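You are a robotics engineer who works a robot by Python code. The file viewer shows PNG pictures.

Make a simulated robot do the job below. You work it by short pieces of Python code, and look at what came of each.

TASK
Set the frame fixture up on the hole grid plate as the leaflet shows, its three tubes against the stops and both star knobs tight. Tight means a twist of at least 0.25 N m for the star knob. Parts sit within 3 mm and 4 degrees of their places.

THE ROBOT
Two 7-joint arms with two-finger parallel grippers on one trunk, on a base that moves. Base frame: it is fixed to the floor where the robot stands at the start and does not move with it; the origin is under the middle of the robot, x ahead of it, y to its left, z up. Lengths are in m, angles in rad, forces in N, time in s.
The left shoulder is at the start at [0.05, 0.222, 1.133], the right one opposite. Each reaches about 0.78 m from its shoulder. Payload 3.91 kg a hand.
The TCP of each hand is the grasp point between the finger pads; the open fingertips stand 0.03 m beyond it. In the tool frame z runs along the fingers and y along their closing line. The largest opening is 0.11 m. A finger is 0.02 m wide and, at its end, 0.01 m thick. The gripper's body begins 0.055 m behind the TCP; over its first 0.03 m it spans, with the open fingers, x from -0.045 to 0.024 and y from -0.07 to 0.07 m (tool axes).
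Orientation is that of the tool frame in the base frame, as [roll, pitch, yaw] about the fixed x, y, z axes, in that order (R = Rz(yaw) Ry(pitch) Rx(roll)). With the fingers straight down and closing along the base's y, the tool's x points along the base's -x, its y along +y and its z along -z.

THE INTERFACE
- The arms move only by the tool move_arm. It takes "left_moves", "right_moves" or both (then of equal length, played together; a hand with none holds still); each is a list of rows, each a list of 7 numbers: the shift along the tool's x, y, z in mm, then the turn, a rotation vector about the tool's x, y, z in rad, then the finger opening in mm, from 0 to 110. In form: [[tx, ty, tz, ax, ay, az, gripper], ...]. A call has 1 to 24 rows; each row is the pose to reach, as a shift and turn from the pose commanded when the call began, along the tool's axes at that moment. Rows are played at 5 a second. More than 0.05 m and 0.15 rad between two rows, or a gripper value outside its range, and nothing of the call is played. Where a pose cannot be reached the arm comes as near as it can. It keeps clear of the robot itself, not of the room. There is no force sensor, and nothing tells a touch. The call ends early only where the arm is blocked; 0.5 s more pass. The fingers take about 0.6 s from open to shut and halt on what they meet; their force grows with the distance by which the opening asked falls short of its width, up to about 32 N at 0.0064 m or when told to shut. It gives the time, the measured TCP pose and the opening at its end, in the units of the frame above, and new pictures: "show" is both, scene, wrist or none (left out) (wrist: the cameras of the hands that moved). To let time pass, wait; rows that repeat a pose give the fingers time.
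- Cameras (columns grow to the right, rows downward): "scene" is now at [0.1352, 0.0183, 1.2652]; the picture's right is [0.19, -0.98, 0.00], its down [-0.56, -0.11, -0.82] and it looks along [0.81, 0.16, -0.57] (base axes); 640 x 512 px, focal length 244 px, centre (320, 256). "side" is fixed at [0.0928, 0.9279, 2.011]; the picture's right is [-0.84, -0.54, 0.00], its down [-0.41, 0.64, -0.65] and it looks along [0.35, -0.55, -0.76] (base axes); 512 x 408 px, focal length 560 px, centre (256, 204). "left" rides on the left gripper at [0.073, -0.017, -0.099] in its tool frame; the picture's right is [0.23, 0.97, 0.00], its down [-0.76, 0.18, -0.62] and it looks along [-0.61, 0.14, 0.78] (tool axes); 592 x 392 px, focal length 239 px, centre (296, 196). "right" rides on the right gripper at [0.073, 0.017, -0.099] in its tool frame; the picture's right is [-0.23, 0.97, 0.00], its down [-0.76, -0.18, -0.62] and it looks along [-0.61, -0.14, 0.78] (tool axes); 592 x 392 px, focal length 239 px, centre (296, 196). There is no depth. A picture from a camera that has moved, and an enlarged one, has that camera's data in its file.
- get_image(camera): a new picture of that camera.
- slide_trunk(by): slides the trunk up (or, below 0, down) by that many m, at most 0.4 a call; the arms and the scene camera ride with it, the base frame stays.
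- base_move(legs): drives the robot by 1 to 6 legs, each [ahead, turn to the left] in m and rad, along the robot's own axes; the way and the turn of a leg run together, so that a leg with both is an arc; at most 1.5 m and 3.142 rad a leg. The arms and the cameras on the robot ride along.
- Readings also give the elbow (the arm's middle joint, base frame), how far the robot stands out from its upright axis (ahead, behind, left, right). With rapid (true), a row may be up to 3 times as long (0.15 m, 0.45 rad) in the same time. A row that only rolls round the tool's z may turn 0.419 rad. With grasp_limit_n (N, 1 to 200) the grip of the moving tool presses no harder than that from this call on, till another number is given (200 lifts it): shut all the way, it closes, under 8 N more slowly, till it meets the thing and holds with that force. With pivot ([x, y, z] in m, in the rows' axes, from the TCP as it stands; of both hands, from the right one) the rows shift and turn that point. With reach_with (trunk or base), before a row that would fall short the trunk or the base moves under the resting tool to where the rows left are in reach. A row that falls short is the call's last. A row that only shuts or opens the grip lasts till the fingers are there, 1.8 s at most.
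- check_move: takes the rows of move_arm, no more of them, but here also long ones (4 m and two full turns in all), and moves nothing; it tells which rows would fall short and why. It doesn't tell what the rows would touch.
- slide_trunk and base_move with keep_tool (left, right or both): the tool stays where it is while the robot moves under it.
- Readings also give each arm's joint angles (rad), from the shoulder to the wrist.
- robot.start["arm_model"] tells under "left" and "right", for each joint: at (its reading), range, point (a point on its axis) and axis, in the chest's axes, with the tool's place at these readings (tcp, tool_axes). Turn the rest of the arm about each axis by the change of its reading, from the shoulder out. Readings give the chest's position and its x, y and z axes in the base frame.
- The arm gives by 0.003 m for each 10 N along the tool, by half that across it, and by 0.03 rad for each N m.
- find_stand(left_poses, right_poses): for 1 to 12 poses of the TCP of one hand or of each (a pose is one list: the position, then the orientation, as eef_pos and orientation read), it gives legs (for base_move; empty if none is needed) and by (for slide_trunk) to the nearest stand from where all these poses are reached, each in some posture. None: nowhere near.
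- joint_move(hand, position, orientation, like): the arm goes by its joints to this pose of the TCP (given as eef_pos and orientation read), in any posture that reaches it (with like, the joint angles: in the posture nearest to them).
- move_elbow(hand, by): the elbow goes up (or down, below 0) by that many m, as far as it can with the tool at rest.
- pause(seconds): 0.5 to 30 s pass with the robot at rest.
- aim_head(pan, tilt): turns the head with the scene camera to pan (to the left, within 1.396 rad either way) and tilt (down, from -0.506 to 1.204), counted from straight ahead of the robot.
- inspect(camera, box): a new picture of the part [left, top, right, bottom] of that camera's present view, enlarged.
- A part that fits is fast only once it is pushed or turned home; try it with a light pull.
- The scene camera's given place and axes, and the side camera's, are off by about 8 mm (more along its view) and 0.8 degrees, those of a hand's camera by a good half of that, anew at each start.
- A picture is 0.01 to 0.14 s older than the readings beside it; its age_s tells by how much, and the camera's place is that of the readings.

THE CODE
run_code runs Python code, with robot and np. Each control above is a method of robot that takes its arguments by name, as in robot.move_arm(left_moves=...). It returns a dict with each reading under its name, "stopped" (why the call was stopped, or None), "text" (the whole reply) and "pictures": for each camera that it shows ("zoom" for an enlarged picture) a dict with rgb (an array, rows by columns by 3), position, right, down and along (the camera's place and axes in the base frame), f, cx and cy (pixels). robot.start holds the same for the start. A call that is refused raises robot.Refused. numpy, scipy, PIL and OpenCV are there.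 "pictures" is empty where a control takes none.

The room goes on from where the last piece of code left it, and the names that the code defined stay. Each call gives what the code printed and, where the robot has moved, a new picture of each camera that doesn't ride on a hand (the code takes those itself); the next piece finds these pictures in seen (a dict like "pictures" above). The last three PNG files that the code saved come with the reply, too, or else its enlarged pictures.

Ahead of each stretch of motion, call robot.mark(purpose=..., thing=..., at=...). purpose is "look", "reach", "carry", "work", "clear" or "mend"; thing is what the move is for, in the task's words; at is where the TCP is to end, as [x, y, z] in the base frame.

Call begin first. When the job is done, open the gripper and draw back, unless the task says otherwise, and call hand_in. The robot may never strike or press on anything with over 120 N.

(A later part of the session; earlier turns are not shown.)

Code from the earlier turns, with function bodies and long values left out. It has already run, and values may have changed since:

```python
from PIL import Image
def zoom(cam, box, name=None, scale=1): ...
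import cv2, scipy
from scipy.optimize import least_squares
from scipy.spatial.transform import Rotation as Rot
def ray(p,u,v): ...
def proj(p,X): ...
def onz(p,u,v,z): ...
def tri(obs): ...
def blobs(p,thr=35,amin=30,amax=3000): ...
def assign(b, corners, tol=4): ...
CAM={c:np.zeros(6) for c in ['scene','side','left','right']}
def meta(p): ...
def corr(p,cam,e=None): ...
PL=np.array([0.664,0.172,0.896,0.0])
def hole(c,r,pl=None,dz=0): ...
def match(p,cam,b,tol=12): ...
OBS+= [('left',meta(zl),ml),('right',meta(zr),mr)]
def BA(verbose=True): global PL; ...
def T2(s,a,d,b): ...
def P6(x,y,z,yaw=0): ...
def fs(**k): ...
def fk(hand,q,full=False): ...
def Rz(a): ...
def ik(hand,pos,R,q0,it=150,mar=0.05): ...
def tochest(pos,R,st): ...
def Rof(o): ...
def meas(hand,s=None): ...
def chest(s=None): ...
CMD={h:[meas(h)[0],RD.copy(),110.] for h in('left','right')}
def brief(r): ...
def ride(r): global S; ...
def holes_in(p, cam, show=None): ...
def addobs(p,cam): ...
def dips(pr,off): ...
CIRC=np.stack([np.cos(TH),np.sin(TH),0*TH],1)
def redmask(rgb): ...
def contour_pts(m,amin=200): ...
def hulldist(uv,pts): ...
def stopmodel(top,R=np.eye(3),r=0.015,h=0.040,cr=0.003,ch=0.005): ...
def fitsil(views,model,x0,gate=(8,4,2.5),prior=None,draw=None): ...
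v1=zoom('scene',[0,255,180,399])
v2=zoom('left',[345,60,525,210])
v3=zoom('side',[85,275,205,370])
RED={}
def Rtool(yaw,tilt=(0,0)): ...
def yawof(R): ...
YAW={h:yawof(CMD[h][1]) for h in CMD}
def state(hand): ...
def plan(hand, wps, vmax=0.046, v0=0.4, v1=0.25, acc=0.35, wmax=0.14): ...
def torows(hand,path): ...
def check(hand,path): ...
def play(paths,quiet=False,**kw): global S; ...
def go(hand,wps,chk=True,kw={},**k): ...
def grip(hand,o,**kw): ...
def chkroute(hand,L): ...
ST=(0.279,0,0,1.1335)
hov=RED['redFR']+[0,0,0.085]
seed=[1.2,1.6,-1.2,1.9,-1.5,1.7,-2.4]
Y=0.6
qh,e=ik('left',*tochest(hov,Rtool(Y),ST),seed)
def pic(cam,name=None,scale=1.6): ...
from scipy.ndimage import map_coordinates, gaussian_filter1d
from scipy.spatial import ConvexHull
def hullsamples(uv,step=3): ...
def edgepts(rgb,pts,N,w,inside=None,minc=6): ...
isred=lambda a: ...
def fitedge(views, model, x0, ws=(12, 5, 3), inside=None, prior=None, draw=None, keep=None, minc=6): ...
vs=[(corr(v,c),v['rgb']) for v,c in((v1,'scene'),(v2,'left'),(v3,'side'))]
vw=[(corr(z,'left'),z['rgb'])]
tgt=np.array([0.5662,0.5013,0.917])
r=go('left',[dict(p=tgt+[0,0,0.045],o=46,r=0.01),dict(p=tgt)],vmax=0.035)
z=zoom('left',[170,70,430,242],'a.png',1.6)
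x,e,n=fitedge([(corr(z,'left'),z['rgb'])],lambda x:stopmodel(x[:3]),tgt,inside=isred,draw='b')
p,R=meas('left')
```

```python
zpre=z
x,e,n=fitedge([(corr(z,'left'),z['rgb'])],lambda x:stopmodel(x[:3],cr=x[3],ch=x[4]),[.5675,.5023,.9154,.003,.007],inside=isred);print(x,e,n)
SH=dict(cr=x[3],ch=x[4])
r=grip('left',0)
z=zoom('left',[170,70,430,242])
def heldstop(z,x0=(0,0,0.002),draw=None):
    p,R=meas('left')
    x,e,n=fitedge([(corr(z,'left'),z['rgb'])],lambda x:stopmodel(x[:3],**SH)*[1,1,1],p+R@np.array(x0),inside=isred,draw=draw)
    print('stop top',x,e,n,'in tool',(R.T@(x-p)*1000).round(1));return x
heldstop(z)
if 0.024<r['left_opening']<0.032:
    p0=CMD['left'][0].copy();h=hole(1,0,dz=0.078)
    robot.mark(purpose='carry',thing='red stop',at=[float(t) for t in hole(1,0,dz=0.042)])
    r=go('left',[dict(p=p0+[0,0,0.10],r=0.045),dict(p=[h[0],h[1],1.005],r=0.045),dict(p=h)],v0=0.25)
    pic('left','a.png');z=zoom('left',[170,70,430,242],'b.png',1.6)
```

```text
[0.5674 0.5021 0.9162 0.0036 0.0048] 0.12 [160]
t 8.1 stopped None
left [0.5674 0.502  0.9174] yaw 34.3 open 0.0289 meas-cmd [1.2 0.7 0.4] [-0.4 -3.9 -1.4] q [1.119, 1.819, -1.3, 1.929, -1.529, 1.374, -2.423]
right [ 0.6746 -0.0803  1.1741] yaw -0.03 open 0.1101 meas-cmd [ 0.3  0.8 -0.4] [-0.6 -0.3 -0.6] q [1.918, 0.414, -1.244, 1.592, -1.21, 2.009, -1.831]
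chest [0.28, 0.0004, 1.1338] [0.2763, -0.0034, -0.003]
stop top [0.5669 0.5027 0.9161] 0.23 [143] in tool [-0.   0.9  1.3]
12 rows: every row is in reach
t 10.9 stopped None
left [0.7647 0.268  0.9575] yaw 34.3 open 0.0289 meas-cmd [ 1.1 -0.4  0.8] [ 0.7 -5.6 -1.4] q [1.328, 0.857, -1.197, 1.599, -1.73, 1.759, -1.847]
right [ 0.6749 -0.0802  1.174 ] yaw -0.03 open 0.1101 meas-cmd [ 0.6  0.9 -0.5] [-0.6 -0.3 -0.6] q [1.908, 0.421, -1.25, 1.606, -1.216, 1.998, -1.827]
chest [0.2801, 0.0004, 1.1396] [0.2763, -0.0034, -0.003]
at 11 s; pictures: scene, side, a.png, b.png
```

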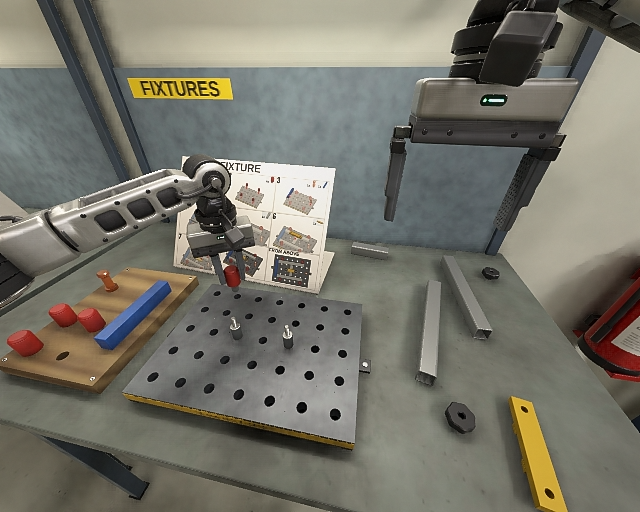

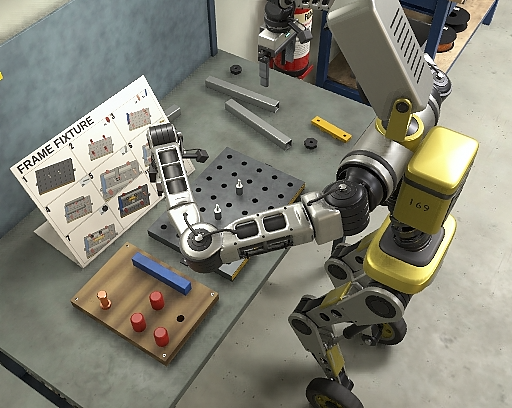

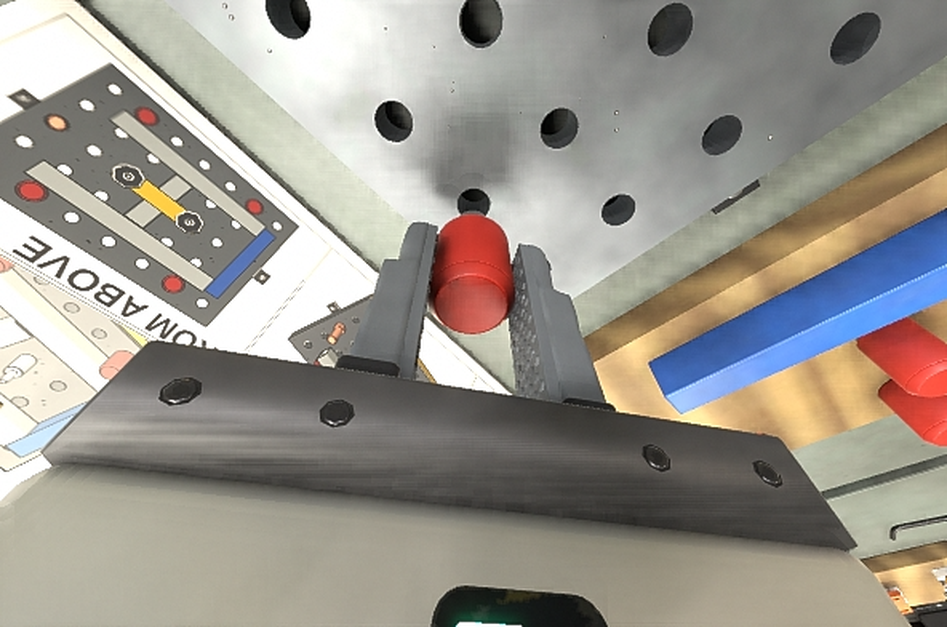

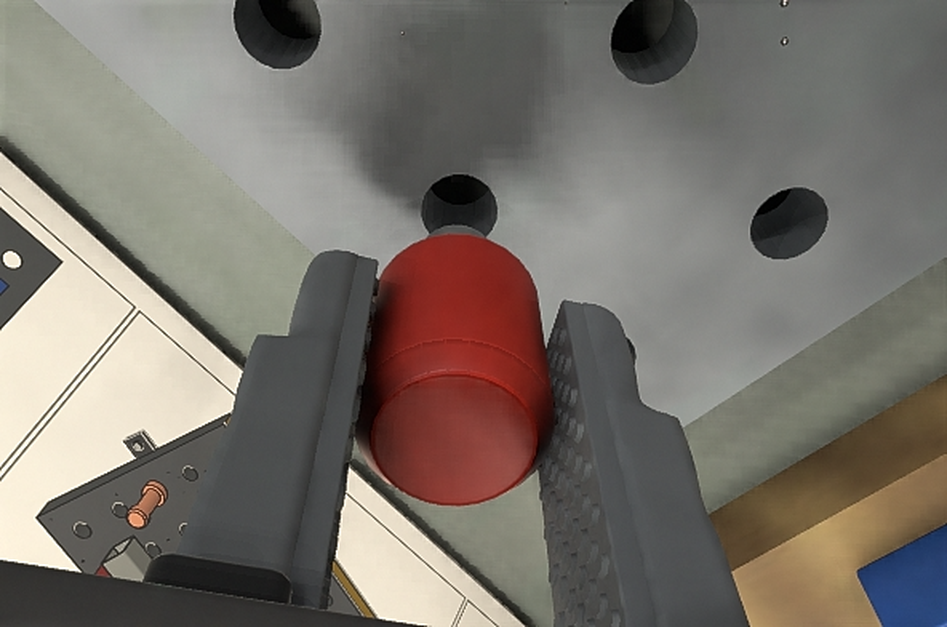

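```python
OCC=set([(2,2),(4,2)])
def holes_edge(p,cam,skip=(),w=None,draw=None,tolrms=0.35):
    q=corr(p,cam);g=cv2.cvtColor(p['rgb'],cv2.COLOR_RGB2GRAY).astype(float);Hh,Ww=g.shape;out={}
    im=cv2.resize(p['rgb'],None,fx=2,fy=2,interpolation=cv2.INTER_CUBIC)
    for c in range(7):
        for r_ in range(5):
            if (c,r_) in OCC or (c,r_) in skip:continue
            C=hole(c,r_)
            if (C-q['position'])@q['along']<0.03: continue
            uv=proj(q,C);ring=proj(q,C+0.008*CIRC);rad=np.linalg.norm(ring-uv,axis=1).max()
            if not(0<uv[0]<Ww and 0<uv[1]<Hh):continue
            pts0,N=hullsamples(ring,max(1.0,rad/10));x=np.zeros(3);good=True
            for ww in((w or max(4,rad*0.45)),max(2,rad*0.15),1.5):
                t=np.arange(-ww-3,ww+3.01,0.5);P0=pts0+x[:2]+N*x[2];X=P0[:,None]+t[None,:,None]*N[:,None]-0.5
                ok=(X[...,0].min(1)>1)&(X[...,0].max(1)<Ww-2)&(X[...,1].min(1)>1)&(X[...,1].max(1)<Hh-2)
                pr=map_coordinates(g,[X[...,1],X[...,0]],order=1,mode='nearest');gr=gaussian_filter1d(pr,1.6,axis=1,order=1)*2
                gr[:,:6]=0;gr[:,-6:]=0;j=np.clip(gr.argmax(1),1,len(t)-2);k=np.arange(len(j));ok&=gr[k,j]>4
                a,b,cc=gr[k,j-1],gr[k,j],gr[k,j+1];den=a-2*b+cc;off=np.clip(0.5*(a-cc)/np.where(np.abs(den)<1e-9,1,den),-1,1);d=t[j]+0.5*off
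                if ok.mean()<0.55:good=False;break
                A=np.c_[N,np.ones(len(N))][ok];dd=d[ok]
                s=least_squares(lambda y:np.r_[A@y-dd,(x[2]+y[2])/(0.04*rad)*0.5],np.zeros(3),loss='cauchy',f_scale=max(0.3,ww/6));x+=s.x
            if not good:continue
            inl=np.abs(s.fun[:-1])<tolrms+0.01*rad
            if inl.sum()<0.6*len(N) or abs(x[2])>0.08*rad+0.5:continue
            out[(c,r_)]=uv+x[:2]
            for u in pts0+x[:2]+N*x[2]: cv2.circle(im,(int(u[0]*2),int(u[1]*2)),1,(0,255,0),-1)
    if draw:Image.fromarray(im).save(draw+'.png')
    return out
def localplate(p,cam,m):
    # where the plate is as this picture sees it: shift and small turn
    q=corr(p,cam);ks=np.array(list(m));uv=np.array(list(m.values()));Pn=hole(ks[:,0],ks[:,1]);c0=Pn.mean(0)
    tf=lambda x,P:(P-c0)@Rot.from_rotvec(x[3:]).as_matrix().T+c0+x[:3]
    s=least_squares(lambda x:np.r_[((proj(q,tf(x,Pn))-uv)/0.25).ravel(),x[3:]/0.003,x[:3]/0.004],np.zeros(6),x_scale=1e-3,loss='soft_l1')
    print(cam,len(m),'holes; plate shift mm',(s.x[:3]*1000).round(2),'turn mrad',(s.x[3:]*1000).round(1),'rms',(np.sqrt((s.fun[:-6]**2).mean())*0.25).round(2))
    return lambda P:tf(s.x,np.asarray(P))
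zw=zoom('left',[140,0,480,225]);m=holes_edge(zw,'left',draw='a');tf=localplate(zw,'left',m);OBS.append(('left',meta(zw),m))
xs=heldstop(z,draw='b')
print('hole',tf(hole(1,0)),'err mm',((tf(hole(1,0))-xs)*1000).round(2))
zsn=zoom('scene',[185,245,291,330],'c.png',1.6);ms=holes_edge(zsn,'scene');tfs=localplate(zsn,'scene',ms)
x,e,n=fitedge([(corr(zsn,'scene'),zsn['rgb']),(corr(z,'left'),z['rgb'])],lambda x:stopmodel(x[:3],**SH),xs,inside=isred);print(x,e,n)
```

```text
left 8 holes; plate shift mm [-1.47 -1.22 -0.54] turn mrad [ 0.4  0.9 -0.3] rms 0.05
stop top [0.7647 0.2691 0.9563] 0.23 [131] in tool [-0.6  0.9  1.2]
hole [0.7622 0.2672 0.8782] err mm [ -2.53  -1.94 -78.11]
scene 8 holes; plate shift mm [ 0.3   0.2  -0.33] turn mrad [ 0.1 -0.   0.2] rms 0.02
[0.7641 0.2684 0.9587] 1.32 [89, 125]
at 11 s; pictures: a.png, b.png, c.png
```

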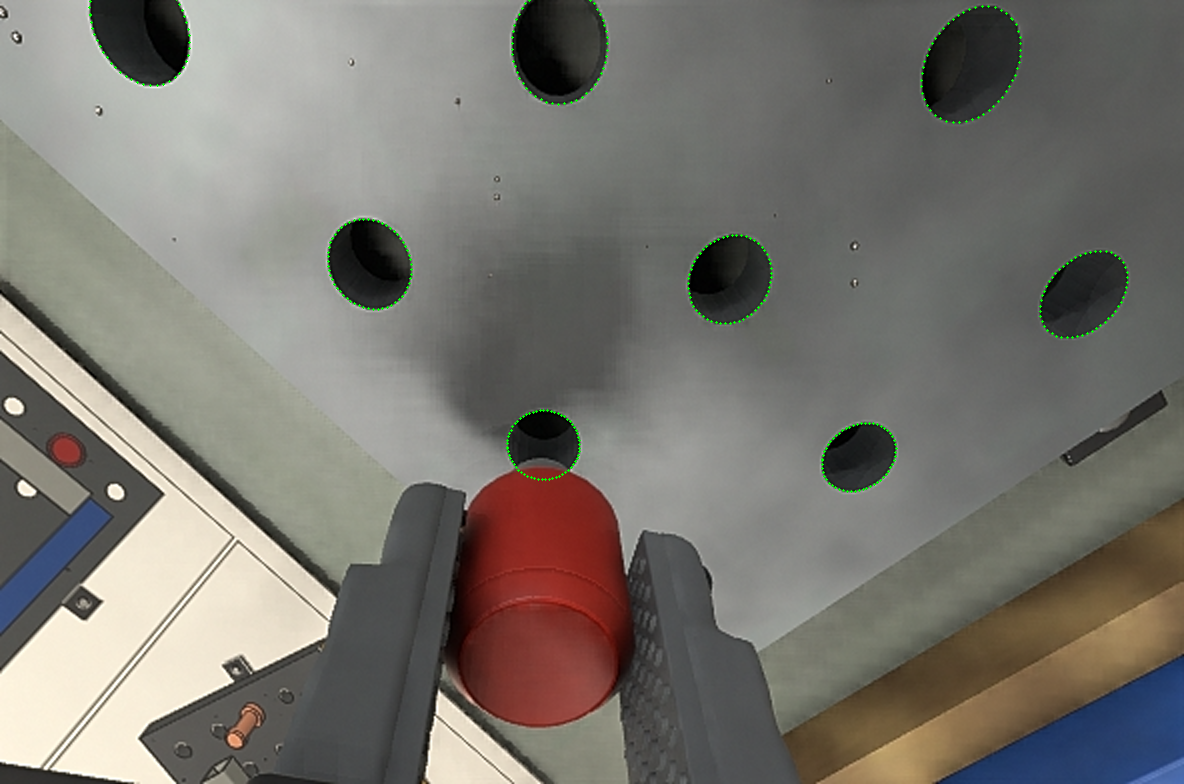

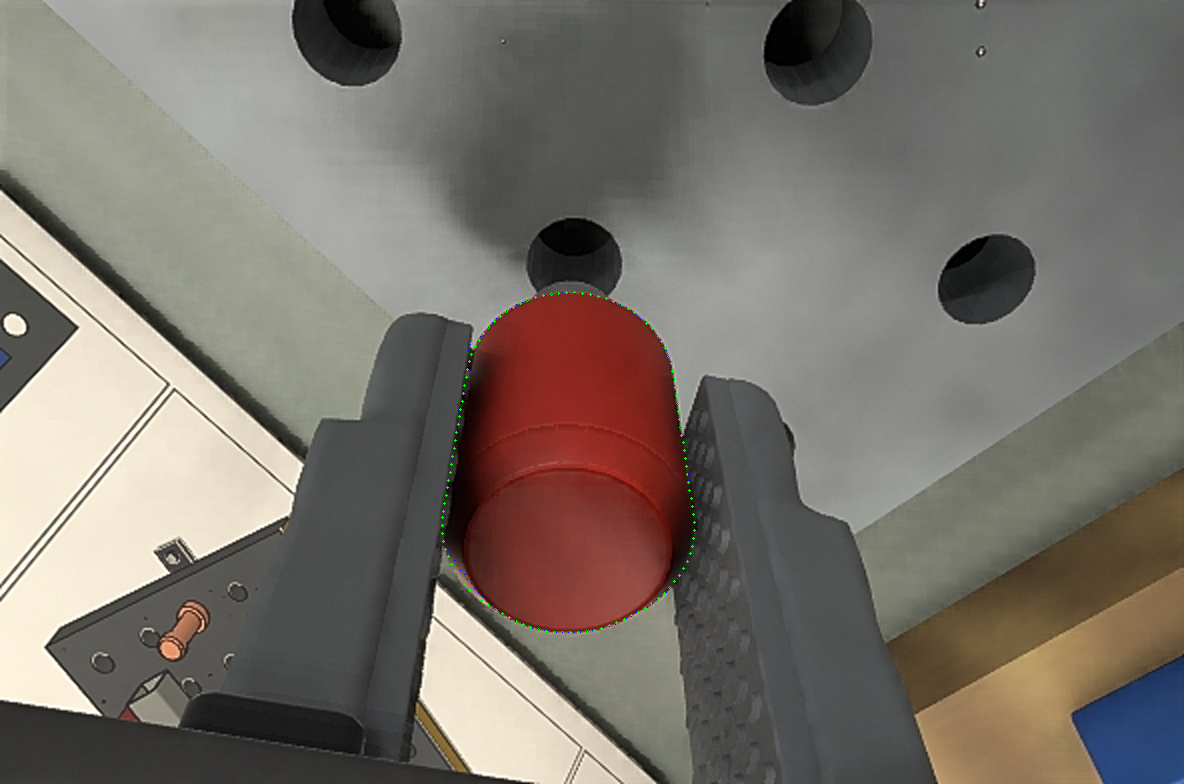

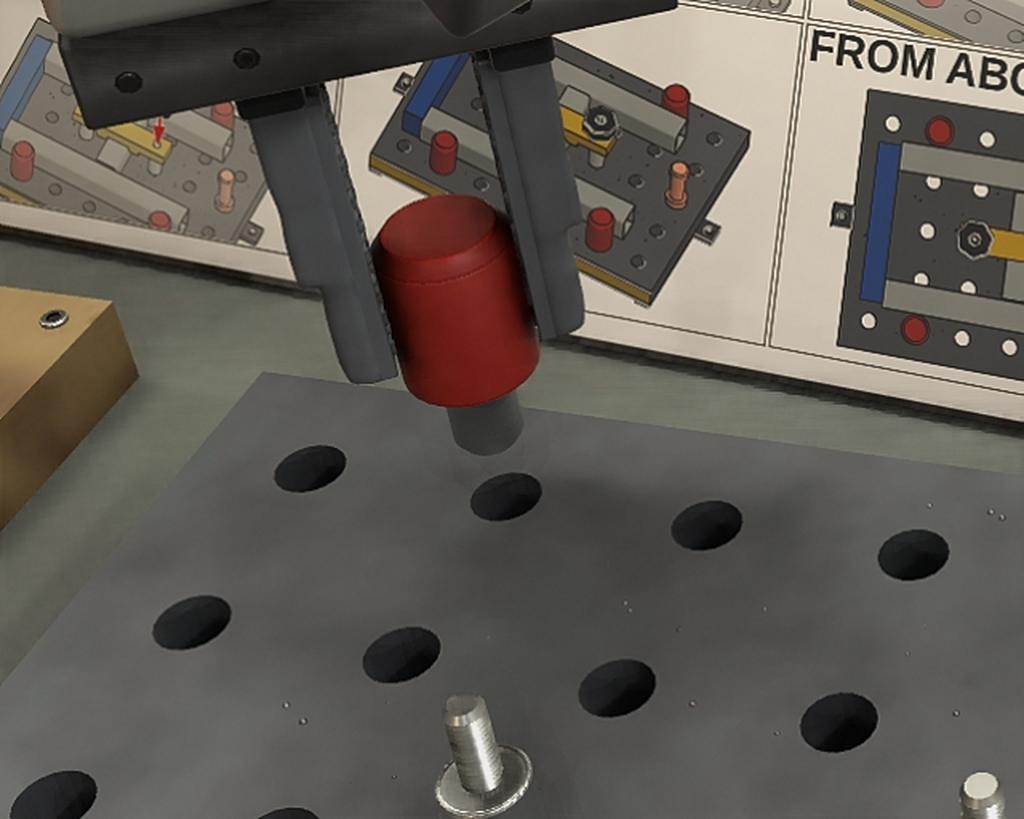

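```python
zs2=zoom('scene',[115,265,385,450]);ms2=holes_edge(zs2,'scene');OBS.append(('scene',meta(zs2),ms2))
BA()
def regcam(cam,p,m):
    # extra camera correction that puts this picture's holes on the plate model
    ks=np.array(list(m));uv=np.array(list(m.values()));Pn=hole(ks[:,0],ks[:,1])
    s=least_squares(lambda e:np.r_[((proj(corr(p,cam,CAM[cam]+e),Pn)-uv)/0.25).ravel(),e[:3]/0.002,e[3:]/0.003],np.zeros(6),x_scale=1e-3,loss='soft_l1')
    q0,q1=corr(p,cam),corr(p,cam,CAM[cam]+s.x)
    print(cam,len(m),'holes, camera fix',(s.x*1000).round(1),'rms',(np.sqrt((s.fun[:-6]**2).mean())*0.25).round(2))
    return CAM[cam]+s.x
el=regcam('left',zw,m);es=regcam('scene',zs2,ms2)
vv=[(corr(zsn,'scene',es),zsn['rgb']),(corr(z,'left',el),z['rgb'])]
for sel in ([0],[1],[0,1]):
    x,e,n=fitedge([vv[i] for i in sel],lambda x:stopmodel(x[:3],**SH),xs,inside=isred);print(sel,x,e,n,((hole(1,0)-x)*1000).round(2))
x,e,n=fitedge(vv,lambda x:stopmodel(x[:3],Rot.from_rotvec([x[3],x[4],0]).as_matrix(),**SH),[*xs,0,0],inside=isred,draw='ab');print(x,e,n)
tip=x[:3]+Rot.from_rotvec([x[3],x[4],0]).apply([0,0,-0.06]);print('tip err',((hole(1,0)-tip)*1000).round(2))
```

```text
PL [0.6649 0.1657 0.8782 0.0048] sd [0.0012 0.0009 0.0026 0.0014]
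scene [  5.9754  10.5649 -10.6593  -0.5775   6.563   -4.6928] [1.1335 2.2021 1.8886 0.9791 1.3955 1.0521]
side [ 1.8996  1.5866 -3.8982 -6.2025  1.8648  2.4577] [2.5935 2.7802 2.3825 1.902  2.0218 1.7405]
left [-0.1249  1.8946 -0.5324  9.3307 -0.7376 -1.4158] [1.1445 1.7698 2.167  1.6144 1.4801 1.3926]
right [-2.1336  3.567   5.1768 -3.1656 -3.0702 -3.1033] [1.0681 1.9742 2.3218 2.2149 1.7231 1.4685]
scene 32 rms 0.07 [ 0.  -0.  -0.   0.1  0.1 -0.2]
side 33 rms 0.07 [ 0.   0.  -0.  -0.1  0.   0. ]
left 14 rms 0.11 [-0.1  0.   0.1 -0.2 -0.1 -0.1]
right 14 rms 0.09 [ 0.2  0.1  0.  -0.4  0.6  0.3]
scene 33 rms 0.06 [-0.   0.   0.  -0.1 -0.   0.1]
left 24 rms 0.08 [ 0.1 -0.1 -0.1  0.8  0.   0.2]
right 15 rms 0.08 [-0.2 -0.1  0.   0.2 -0.7 -0.4]
left 8 rms 0.08 [-0.   0.1 -0.  -0.2 -0.  -0.2]
scene 33 rms 0.02 [-0.   0.   0.  -0.  -0.   0.1]
left 8 holes, camera fix [ 0.1  0.1 -0.1 -0.8 -0.6 -0.8] rms 0.05
scene 33 holes, camera fix [-0.1  0.1 -0.   0.1  0.1  0. ] rms 0.02
[0] [0.7709 0.271  0.953 ] 0.26 [88] [ -6.5   -4.87 -74.8 ]
[1] [0.7669 0.2681 0.9563] 0.2 [131] [ -2.52  -1.97 -78.09]
[0, 1] [0.7668 0.2681 0.9564] 0.45 [92, 130] [ -2.47  -1.92 -78.25]
[ 0.766   0.2674  0.9573  0.0106 -0.0182] 0.38 [90, 127]
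tip err [ -2.77  -1.91 -19.09]
at 11 s; pictures: a.png, b.png
```

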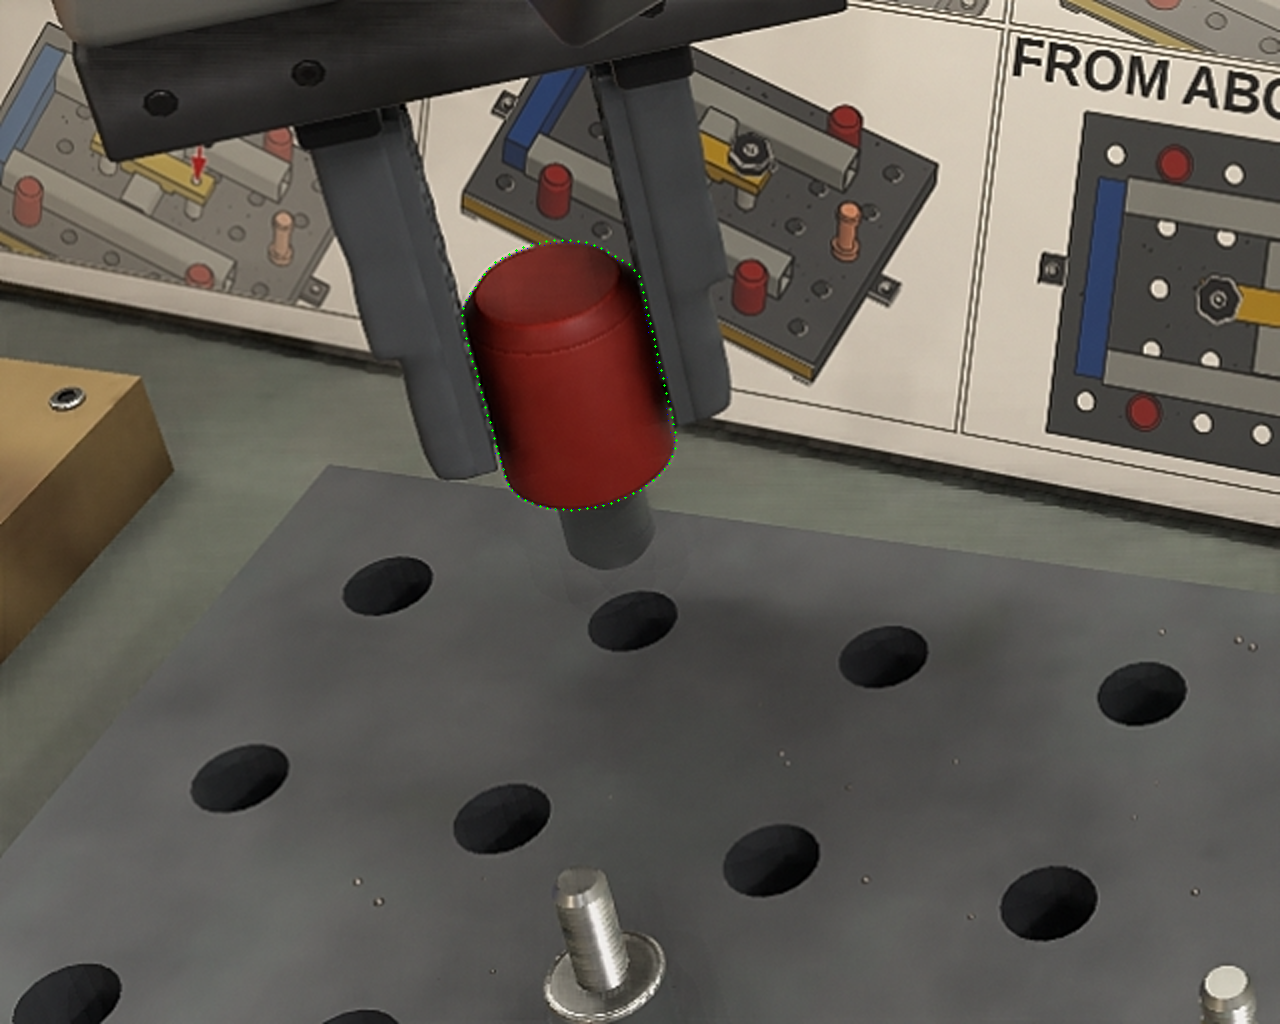

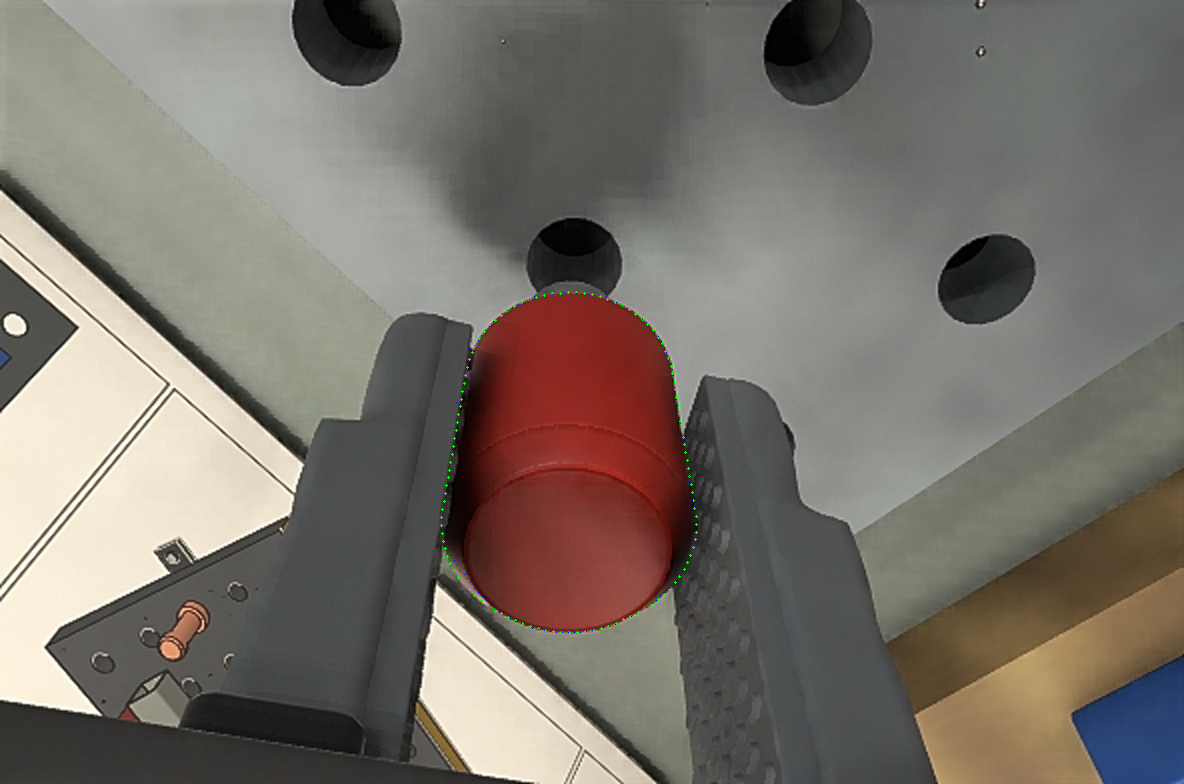

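```python
def insert(hand,dxy,gap,depth,push=0.0025):
    # gap: tip to plate; depth: the peg's length
    c0=CMD[hand][0].copy();e0=meas(hand)[0]-c0;b=c0+[dxy[0],dxy[1],0]
    r=go(hand,[dict(p=b-[0,0,gap*0.5],r=0.004),dict(p=b-[0,0,gap+0.006])],vmax=0.012,chk=False,kw=dict(quiet=True))
    e=(meas(hand)[0]-CMD[hand][0]-e0)*1000;print('entered, lag mm',e.round(1))
    if e[2]>2.0 or r['stopped']: brief(r);return False
    r=go(hand,[dict(p=b-[0,0,gap+depth+push])],vmax=0.012,v0=0.7,chk=False)
    e=(meas(hand)[0]-CMD[hand][0]-e0)*1000;print('seated, lag mm',e.round(1));return True
ok=insert('left',(-0.0026,-0.0019),0.018,0.0203)
zsn=zoom('scene',[185,245,291,330],'a.png',1.6);z=zoom('left',[170,70,430,242],'b.png',1.6)
x,e,n=fitedge([(corr(zsn,'scene'),zsn['rgb']),(corr(z,'left'),z['rgb'])],lambda x:stopmodel(x[:3],**SH),hole(1,0,dz=.04),inside=isred);print(x,e,n,((x-hole(1,0))*1000).round(1))
```

```text
entered, lag mm [ 0.1  0.4 -0.8]
t 13.0 stopped None
left [0.7616 0.267  0.9189] yaw 34.35 open 0.0289 meas-cmd [0.6 0.5 3. ] [ 3.2 -7.5 -0.4] q [1.257, 0.864, -1.225, 1.609, -1.775, 1.676, -1.843]
right [ 0.6747 -0.0803  1.1742] yaw -0.03 open 0.1101 meas-cmd [ 0.4  0.8 -0.3] [-0.6 -0.3 -0.6] q [1.908, 0.421, -1.25, 1.606, -1.216, 1.998, -1.827]
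chest [0.2799, 0.0003, 1.1397] [0.2763, -0.0034, -0.003]
seated, lag mm [-0.5  0.9  2.2]
[0.7643 0.2665 0.919 ] 0.4 [100, 135] [-0.1  0.3 40.8]
at 13 s; pictures: scene, side, a.png, b.png
```

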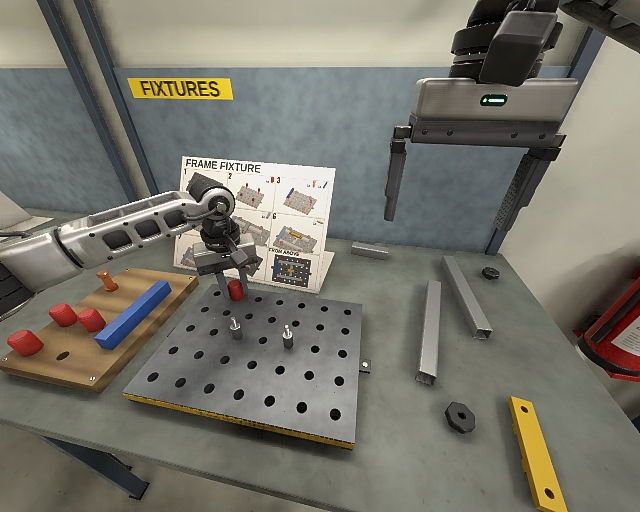

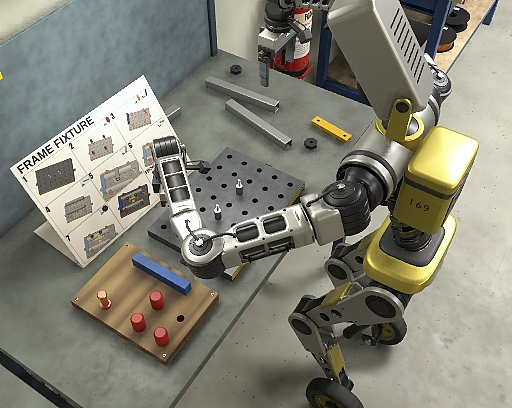

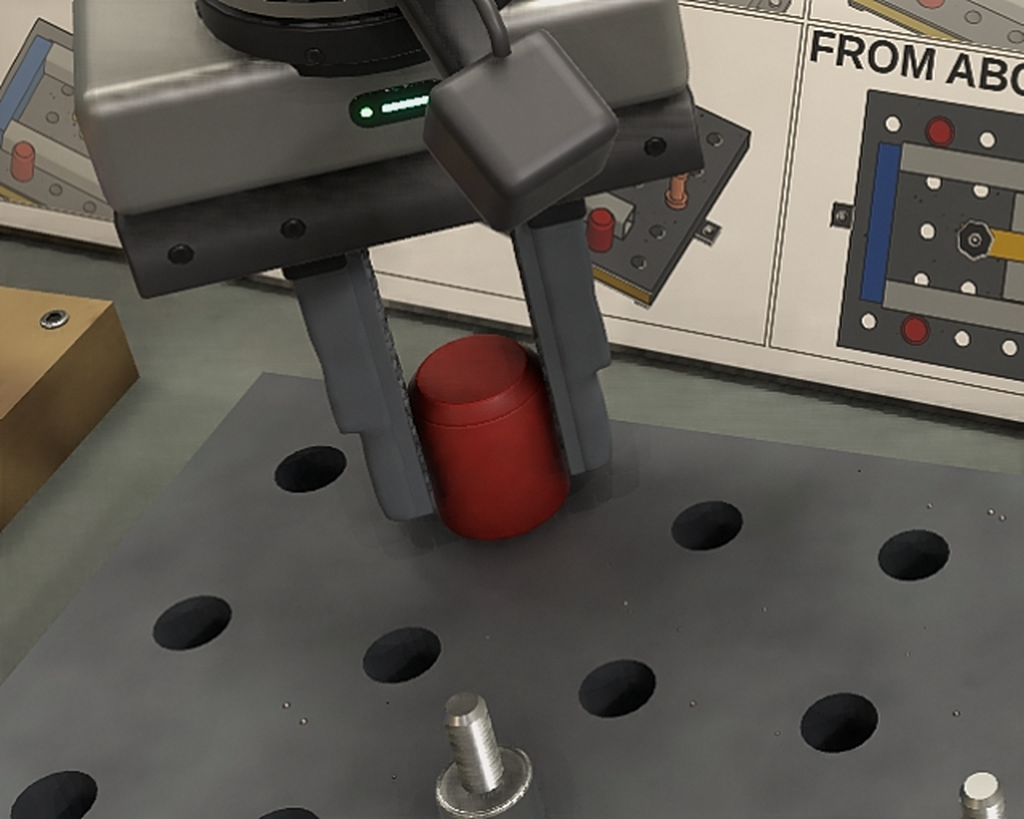

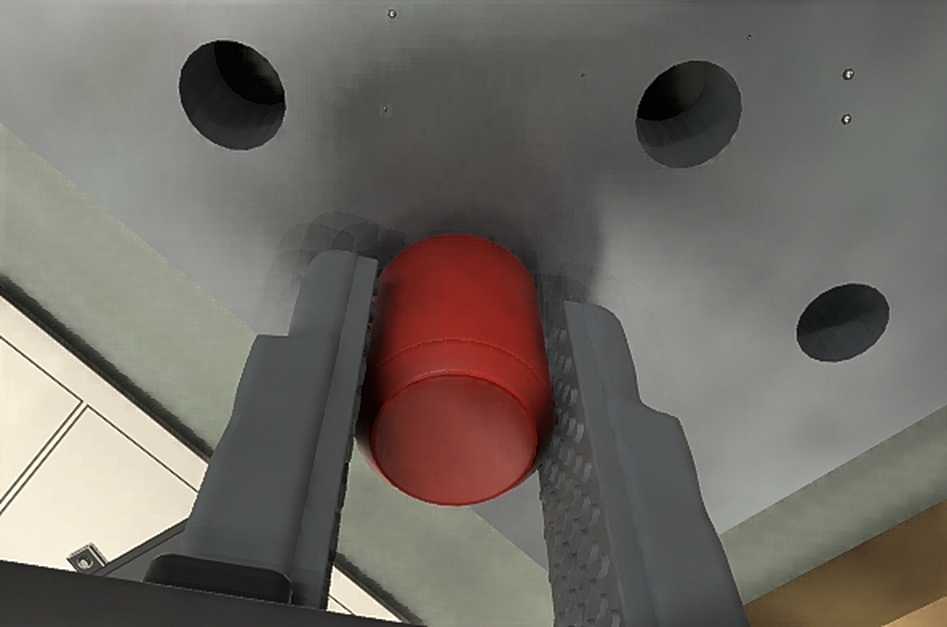

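```python
CENT=[]
def addcentre(cam,p,x):
    q=corr(p,cam);Rc=np.stack([q['right'],q['down'],q['along']],1);CENT.append((cam,meta(p),Rc.T@(x-q['position']),meas(cam)))
x=heldstop(z);addcentre('left',z,x)
def BA(verbose=True):
    global PL
    cams=list(CAM);n=len(OBS)
    def f(x):
        pl=x[:4];res=[]
        for i,c in enumerate(cams):
            s=np.array([.005,.005,.008,.009,.009,.009]) if c in('scene','side') else np.array([.003,.003,.004,.005,.005,.005])
            res.append(x[4+6*i:10+6*i]/s)
        for j,(c,p,m) in enumerate(OBS):
            i=cams.index(c);e=x[4+6*i:10+6*i]; ej=x[28+6*j:34+6*j]
            res.append(ej/np.array([.0004,.0004,.0004,.001,.001,.001]))
            q=corr(p,c,e+ej);ks=np.array(list(m.keys()));uv=np.array(list(m.values()))
            res.append(((proj(q,hole(ks[:,0],ks[:,1],pl))-uv)/0.3).ravel())
        for c,p,Xc,(pt,Rt) in CENT:
            i=cams.index(c);q=corr(p,c,x[4+6*i:10+6*i]);Rc=np.stack([q['right'],q['down'],q['along']],1)
            res.append([(Rt.T@(q['position']+Rc@Xc-pt))[1]/0.0002])
        return np.concatenate(res)
    x0=np.concatenate([PL]+[CAM[c] for c in cams]+[np.zeros(6*n)])
    s=least_squares(f,x0,x_scale=1e-3,loss='soft_l1',f_scale=2,max_nfev=15)
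    PL=s.x[:4].copy()
    for i,c in enumerate(cams):CAM[c]=s.x[4+6*i:10+6*i].copy()
    sd=np.sqrt(np.diag(np.linalg.inv(s.jac.T@s.jac)))
    print('PL',PL,'sd',sd[:4])
    if verbose:
        for i,c in enumerate(cams):print(c,(CAM[c]*1000).round(1),(sd[4+6*i:10+6*i]*1000).round(1))
        print('per-picture slack',np.abs(s.x[28:].reshape(-1,6)).max(0)*1000)
BA()
G={'redFL':np.array([0.5662,0.5658,0.917]),'redBL':np.array([0.6312,0.5661,0.917]),'redBR':np.array([0.6315,0.5011,0.917])}
def leave_and_reach(hand,tgt,o,thing,yaw=None,lift=0.075,o0=None):
    robot.mark(purpose='clear',thing=thing[0],at=[float(t) for t in CMD[hand][0]+[0,0,lift]])
    grip(hand,o0 or o,quiet=True)
    robot.mark(purpose='reach',thing=thing[1],at=[float(t) for t in tgt])
    p0=CMD[hand][0].copy();y=YAW[hand] if yaw is None else yaw
    return go(hand,[dict(p=p0+[0,0,lift],r=0.035),dict(p=[tgt[0],tgt[1],max(p0[2],tgt[2])+lift],yaw=y,o=o,r=0.035),dict(p=tgt)])
r=leave_and_reach('left',G['redBR'],46,('red stop','red stop'))
z=zoom('left',[170,70,430,242],'a.png',1.6);heldstop(z);
```

```text
stop top [0.7643 0.2665 0.9189] 0.22 [136] in tool [-1.9 -1.9 -0. ]
PL [0.664  0.1672 0.8784 0.0045] sd [0.0011 0.0005 0.0025 0.0013]
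scene [  4.3  10.8 -11.2  -0.6   6.8  -4.5] [0.7 2.1 1.9 0.8 1.3 1. ]
side [ 1.8  2.7 -5.3 -6.3  1.8  2.8] [1.9 2.2 2.1 1.5 1.7 1.5]
left [ 1.9  2.  -0.6  9.6 -1.4 -1.4] [0.4 1.7 2.1 1.3 1.2 1.3]
right [-0.8  2.9  4.3 -2.6 -3.4 -2.9] [0.8 1.8 2.2 1.6 1.4 1.3]
per-picture slack [0.3733 0.4726 0.3705 0.9776 0.6031 0.3676]
11 rows: every row is in reach
t 16.2 stopped None
left [0.6325 0.5025 0.9176] yaw 34.35 open 0.0459 meas-cmd [1.  1.4 0.6] [-1.1  0.5 -0.4] q [1.087, 1.585, -1.199, 1.717, -1.58, 1.461, -2.409]
right [ 0.6746 -0.0803  1.1741] yaw -0.03 open 0.1101 meas-cmd [ 0.3  0.8 -0.4] [-0.6 -0.3 -0.6] q [1.908, 0.421, -1.25, 1.606, -1.216, 1.998, -1.827]
chest [0.2799, 0.0003, 1.1396] [0.2763, -0.0034, -0.003]
stop top [0.6333 0.5014 0.9161] 0.15 [161] in tool [-0.1 -1.3  1.5]
at 16 s; pictures: scene, side, a.png
```

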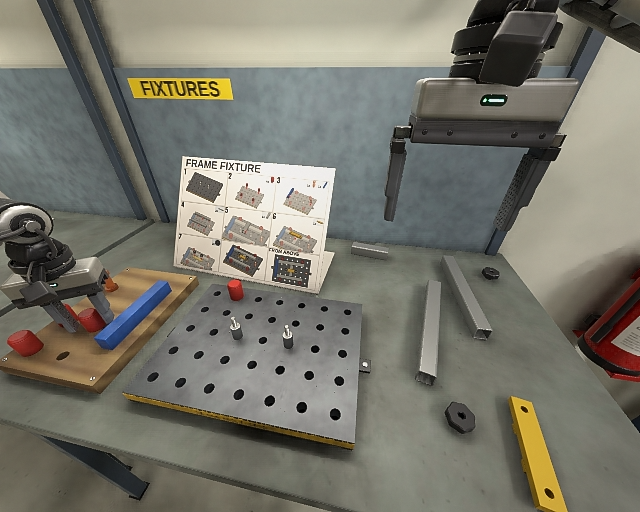

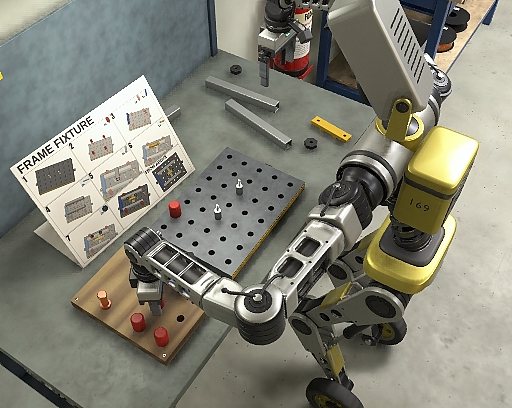

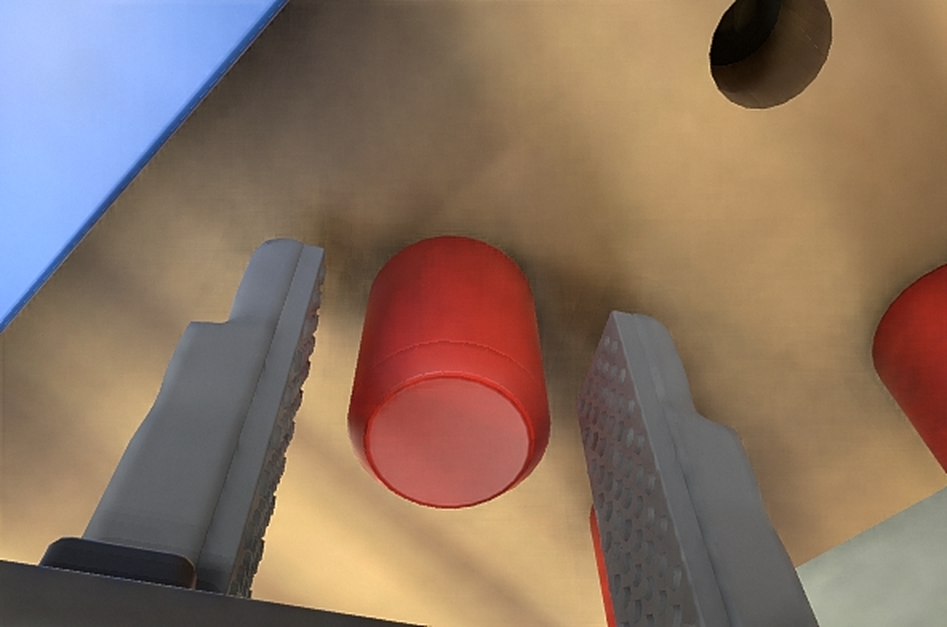

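```python
qr0=[1.4,1.0,-1.4,2.0,-1.6,1.6,-1.5]
LB=[('t1',(.78,-.155,.885),-0.225),('t2',(.90,-.247,.885),0.04),('sh',(1.033,-.024,.885),-1.68),('shup',(1.033,-.024,.96),-1.68),('k2',(.986,-.343,.89),-0.5),('far',(.734,.175,.912),-1.57),('near',(.594,.175,.912),-1.57),('cross',(.664,.167,.912),0),('kL',(.664,.217,.95),0),('kR',(.664,.117,.95),0),('strap',(.581,-.256,.885),-.17),('k1',(.6,-.166,.89),0)]
for hd_ in (0.85,1.0):
    print('heading',hd_)
    for k,p,y in LB:
        q,e=ik('right',*tochest(p,Rtool(y),(0.279,0,hd_,1.1335)),qr0,mar=0.02);print('  ',k,q.round(2),round(e,4))
print('heading 0')
for k,p,y in LB[-4:]+[('strapP',(.664,.167,.94),-1.57),('park',(.46,-.5,1.05),-1.15)]:
    q,e=ik('right',*tochest(p,Rtool(y),(0.279,0,0,1.1335)),qr0,mar=0.02);print('  ',k,q.round(2),round(e,4))
```

```text
heading 0.85
   t1 [ 1.22  2.03 -1.57  2.16 -1.62  1.23 -1.92] 0.0
   t2 [ 1.26  1.91 -1.58  1.55 -1.46  1.27 -2.71] 0.0001
   sh [ 1.36  1.04 -1.39  0.7  -1.63  1.48 -0.95] 0.0001
   shup [ 1.51  1.05 -1.36  0.74 -1.71  1.66 -0.94] 0.0001
   k2 [ 1.29  1.63 -1.61  0.73 -1.32  1.37 -2.71] 0.0001
   far [ 1.36  0.91 -1.41  1.86 -1.7   1.6   0.21] 0.0
   near [ 1.34  0.72 -1.43  2.17 -1.73  1.65  0.71] 0.0
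   cross [ 1.37  0.88 -1.45  2.07 -1.7   1.6  -1.11] 0.0
   kL [ 1.46  0.71 -1.41  1.89 -1.62  1.68 -1.12] 0.0
   kR [ 1.43  1.05 -1.39  2.24 -1.59  1.66 -1.11] 0.0
   strap [ 0.36  2.55 -1.92  2.49 -1.36  0.16 -2.62] 0.031
   k1 [ 1.44  2.44 -1.89  2.49 -1.72  1.28 -2.25] 0.0688
heading 1.0
   t1 [ 1.23  2.28 -1.67  2.19 -1.59  1.16 -2.01] 0.0001
   t2 [ 1.31  2.13 -1.69  1.56 -1.42  1.23 -2.78] 0.0
   sh [ 1.3   1.33 -1.42  0.89 -1.55  1.44 -0.91] 0.0001
   shup [ 1.45  1.35 -1.32  0.92 -1.67  1.65 -0.9 ] 0.0001
   k2 [ 1.41  1.82 -1.81  0.72 -1.24  1.35 -2.79] 0.0
   far [ 1.34  1.16 -1.4   2.   -1.67  1.57  0.26] 0.0
   near [ 1.32  0.93 -1.42  2.31 -1.72  1.63  0.79] 0.0
   cross [ 1.35  1.11 -1.44  2.2  -1.69  1.58 -1.05] 0.0
   kL [ 1.44  0.94 -1.4   2.04 -1.61  1.67 -1.05] 0.0
   kR [ 1.41  1.29 -1.37  2.36 -1.57  1.63 -1.07] 0.0
   strap [ 0.28  2.55 -2.2   2.49 -1.86 -0.1  -2.2 ] 0.015
   k1 [ 0.59  2.55 -1.87  2.49 -1.47  0.43 -2.47] 0.065
heading 0
   kL [ 1.67 -0.38 -1.68  1.   -1.41  1.47 -1.69] 0.0413
   kR [ 1.51 -0.12 -1.48  1.38 -1.65  1.66 -1.65] 0.0
   strap [ 1.27  1.27 -1.49  2.36 -1.78  1.49 -1.88] 0.0001
   k1 [ 1.32  0.91 -1.51  2.28 -1.78  1.57 -1.78] 0.0
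   strapP [ 1.48 -0.3  -1.47  1.15 -1.71  1.65 -0.13] 0.0001
   park [ 1.56  2.12 -1.17  2.1  -1.36  1.9  -1.97] 0.0
at 16 s; pictures: none, as the robot has not moved
```

```python
r=grip('left',0,quiet=True);print(r['left_opening'])
def carry_plan(hand,h,yaw=None,zc=1.012):
    p0=CMD[hand][0].copy();y=YAW[hand] if yaw is None else yaw
    return plan(hand,[dict(p=[p0[0],p0[1],zc+0.005],r=0.045),dict(p=[h[0],h[1],zc],yaw=y,r=0.045),dict(p=h)],v0=0.25)
def stopalign(c,r_,box=None):
    z=zoom('left',[170,70,430,242]);zw=zoom('left',[120,0,500,250]);m=holes_edge(zw,'left',draw='a')
    el=regcam('left',zw,m);OBS.append(('left',meta(zw),m));p,R=meas('left')
    vv=[(corr(z,'left',el),z['rgb'])]
    x,e,n=fitedge(vv,lambda x:stopmodel(x[:3],**SH),p-[0,0,.001],inside=isred,draw='b');d=hole(c,r_)-x
    print('wrist',x,e,n,'err',(d*1000).round(2),'in tool',(R.T@(x-p)*1000).round(1))
    s0=pic('scene');uv=proj(corr(s0,'scene'),x-[0,0,.035]);zs_=zoom('scene',[uv[0]-60,uv[1]-48,uv[0]+60,uv[1]+48]);ms=holes_edge(zs_,'scene')
    es=regcam('scene',zs_,ms) if len(ms)>2 else None
    x2,e,n=fitedge(vv+[(corr(zs_,'scene',es),zs_['rgb'])],lambda x:stopmodel(x[:3],**SH),x,inside=isred,ws=(5,3),draw='bc');d2=hole(c,r_)-x2
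    print('both',x2,e,n,'err',(d2*1000).round(2));return d,d2
if 0.024<r['left_opening']<0.032:
    h=hole(5,0,dz=0.078)+[-0.0012,-0.0003,0]
    pl=carry_plan('left',h);pr=plan('right',[dict(p=[0.484,-0.483,1.02],yaw=-1.095,o=50)])
    if check('left',pl) and check('right',pr):
        robot.mark(purpose='carry',thing='red stop',at=[float(t) for t in hole(5,0,dz=0.041)])
        r=play({'left':pl,'right':pr});OCC.add((1,0))
        d,d2=stopalign(5,0)
```

```text
0.029
15 rows: every row is in reach
13 rows: every row is in reach
t 20.4 stopped None
left [0.7638 0.0659 0.9576] yaw 34.35 open 0.0291 meas-cmd [ 0.6 -1.4  1.2] [-1.1  0.5 -0.4] q [1.489, 0.368, -1.415, 1.47, -1.658, 1.688, -1.452]
right [ 0.4847 -0.4834  1.0185] yaw -62.83 open 0.0501 meas-cmd [ 0.7 -0.4 -1.5] [ 0.6  0.7 -1.6] q [1.607, 2.065, -1.323, 2.159, -1.428, 1.812, -1.936]
chest [0.2802, -0.0001, 1.136] [0.2763, -0.0034, -0.003]
left 12 holes, camera fix [-0.3  0.8  1.7 -2.7  0.3 -1.6] rms 0.04
wrist [0.7647 0.0678 0.9566] 0.22 [139] err [ -0.28  -0.15 -78.22] in tool [-1.8  1.   1. ]
scene 8 holes, camera fix [-0.   0.1 -0.1  0.2  0.2  0. ] rms 0.02
both [0.7646 0.0676 0.9569] 0.39 [137, 81] err [ -0.17   0.05 -78.55]
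at 20 s; pictures: scene, side, a.png, b.png, c.png
```

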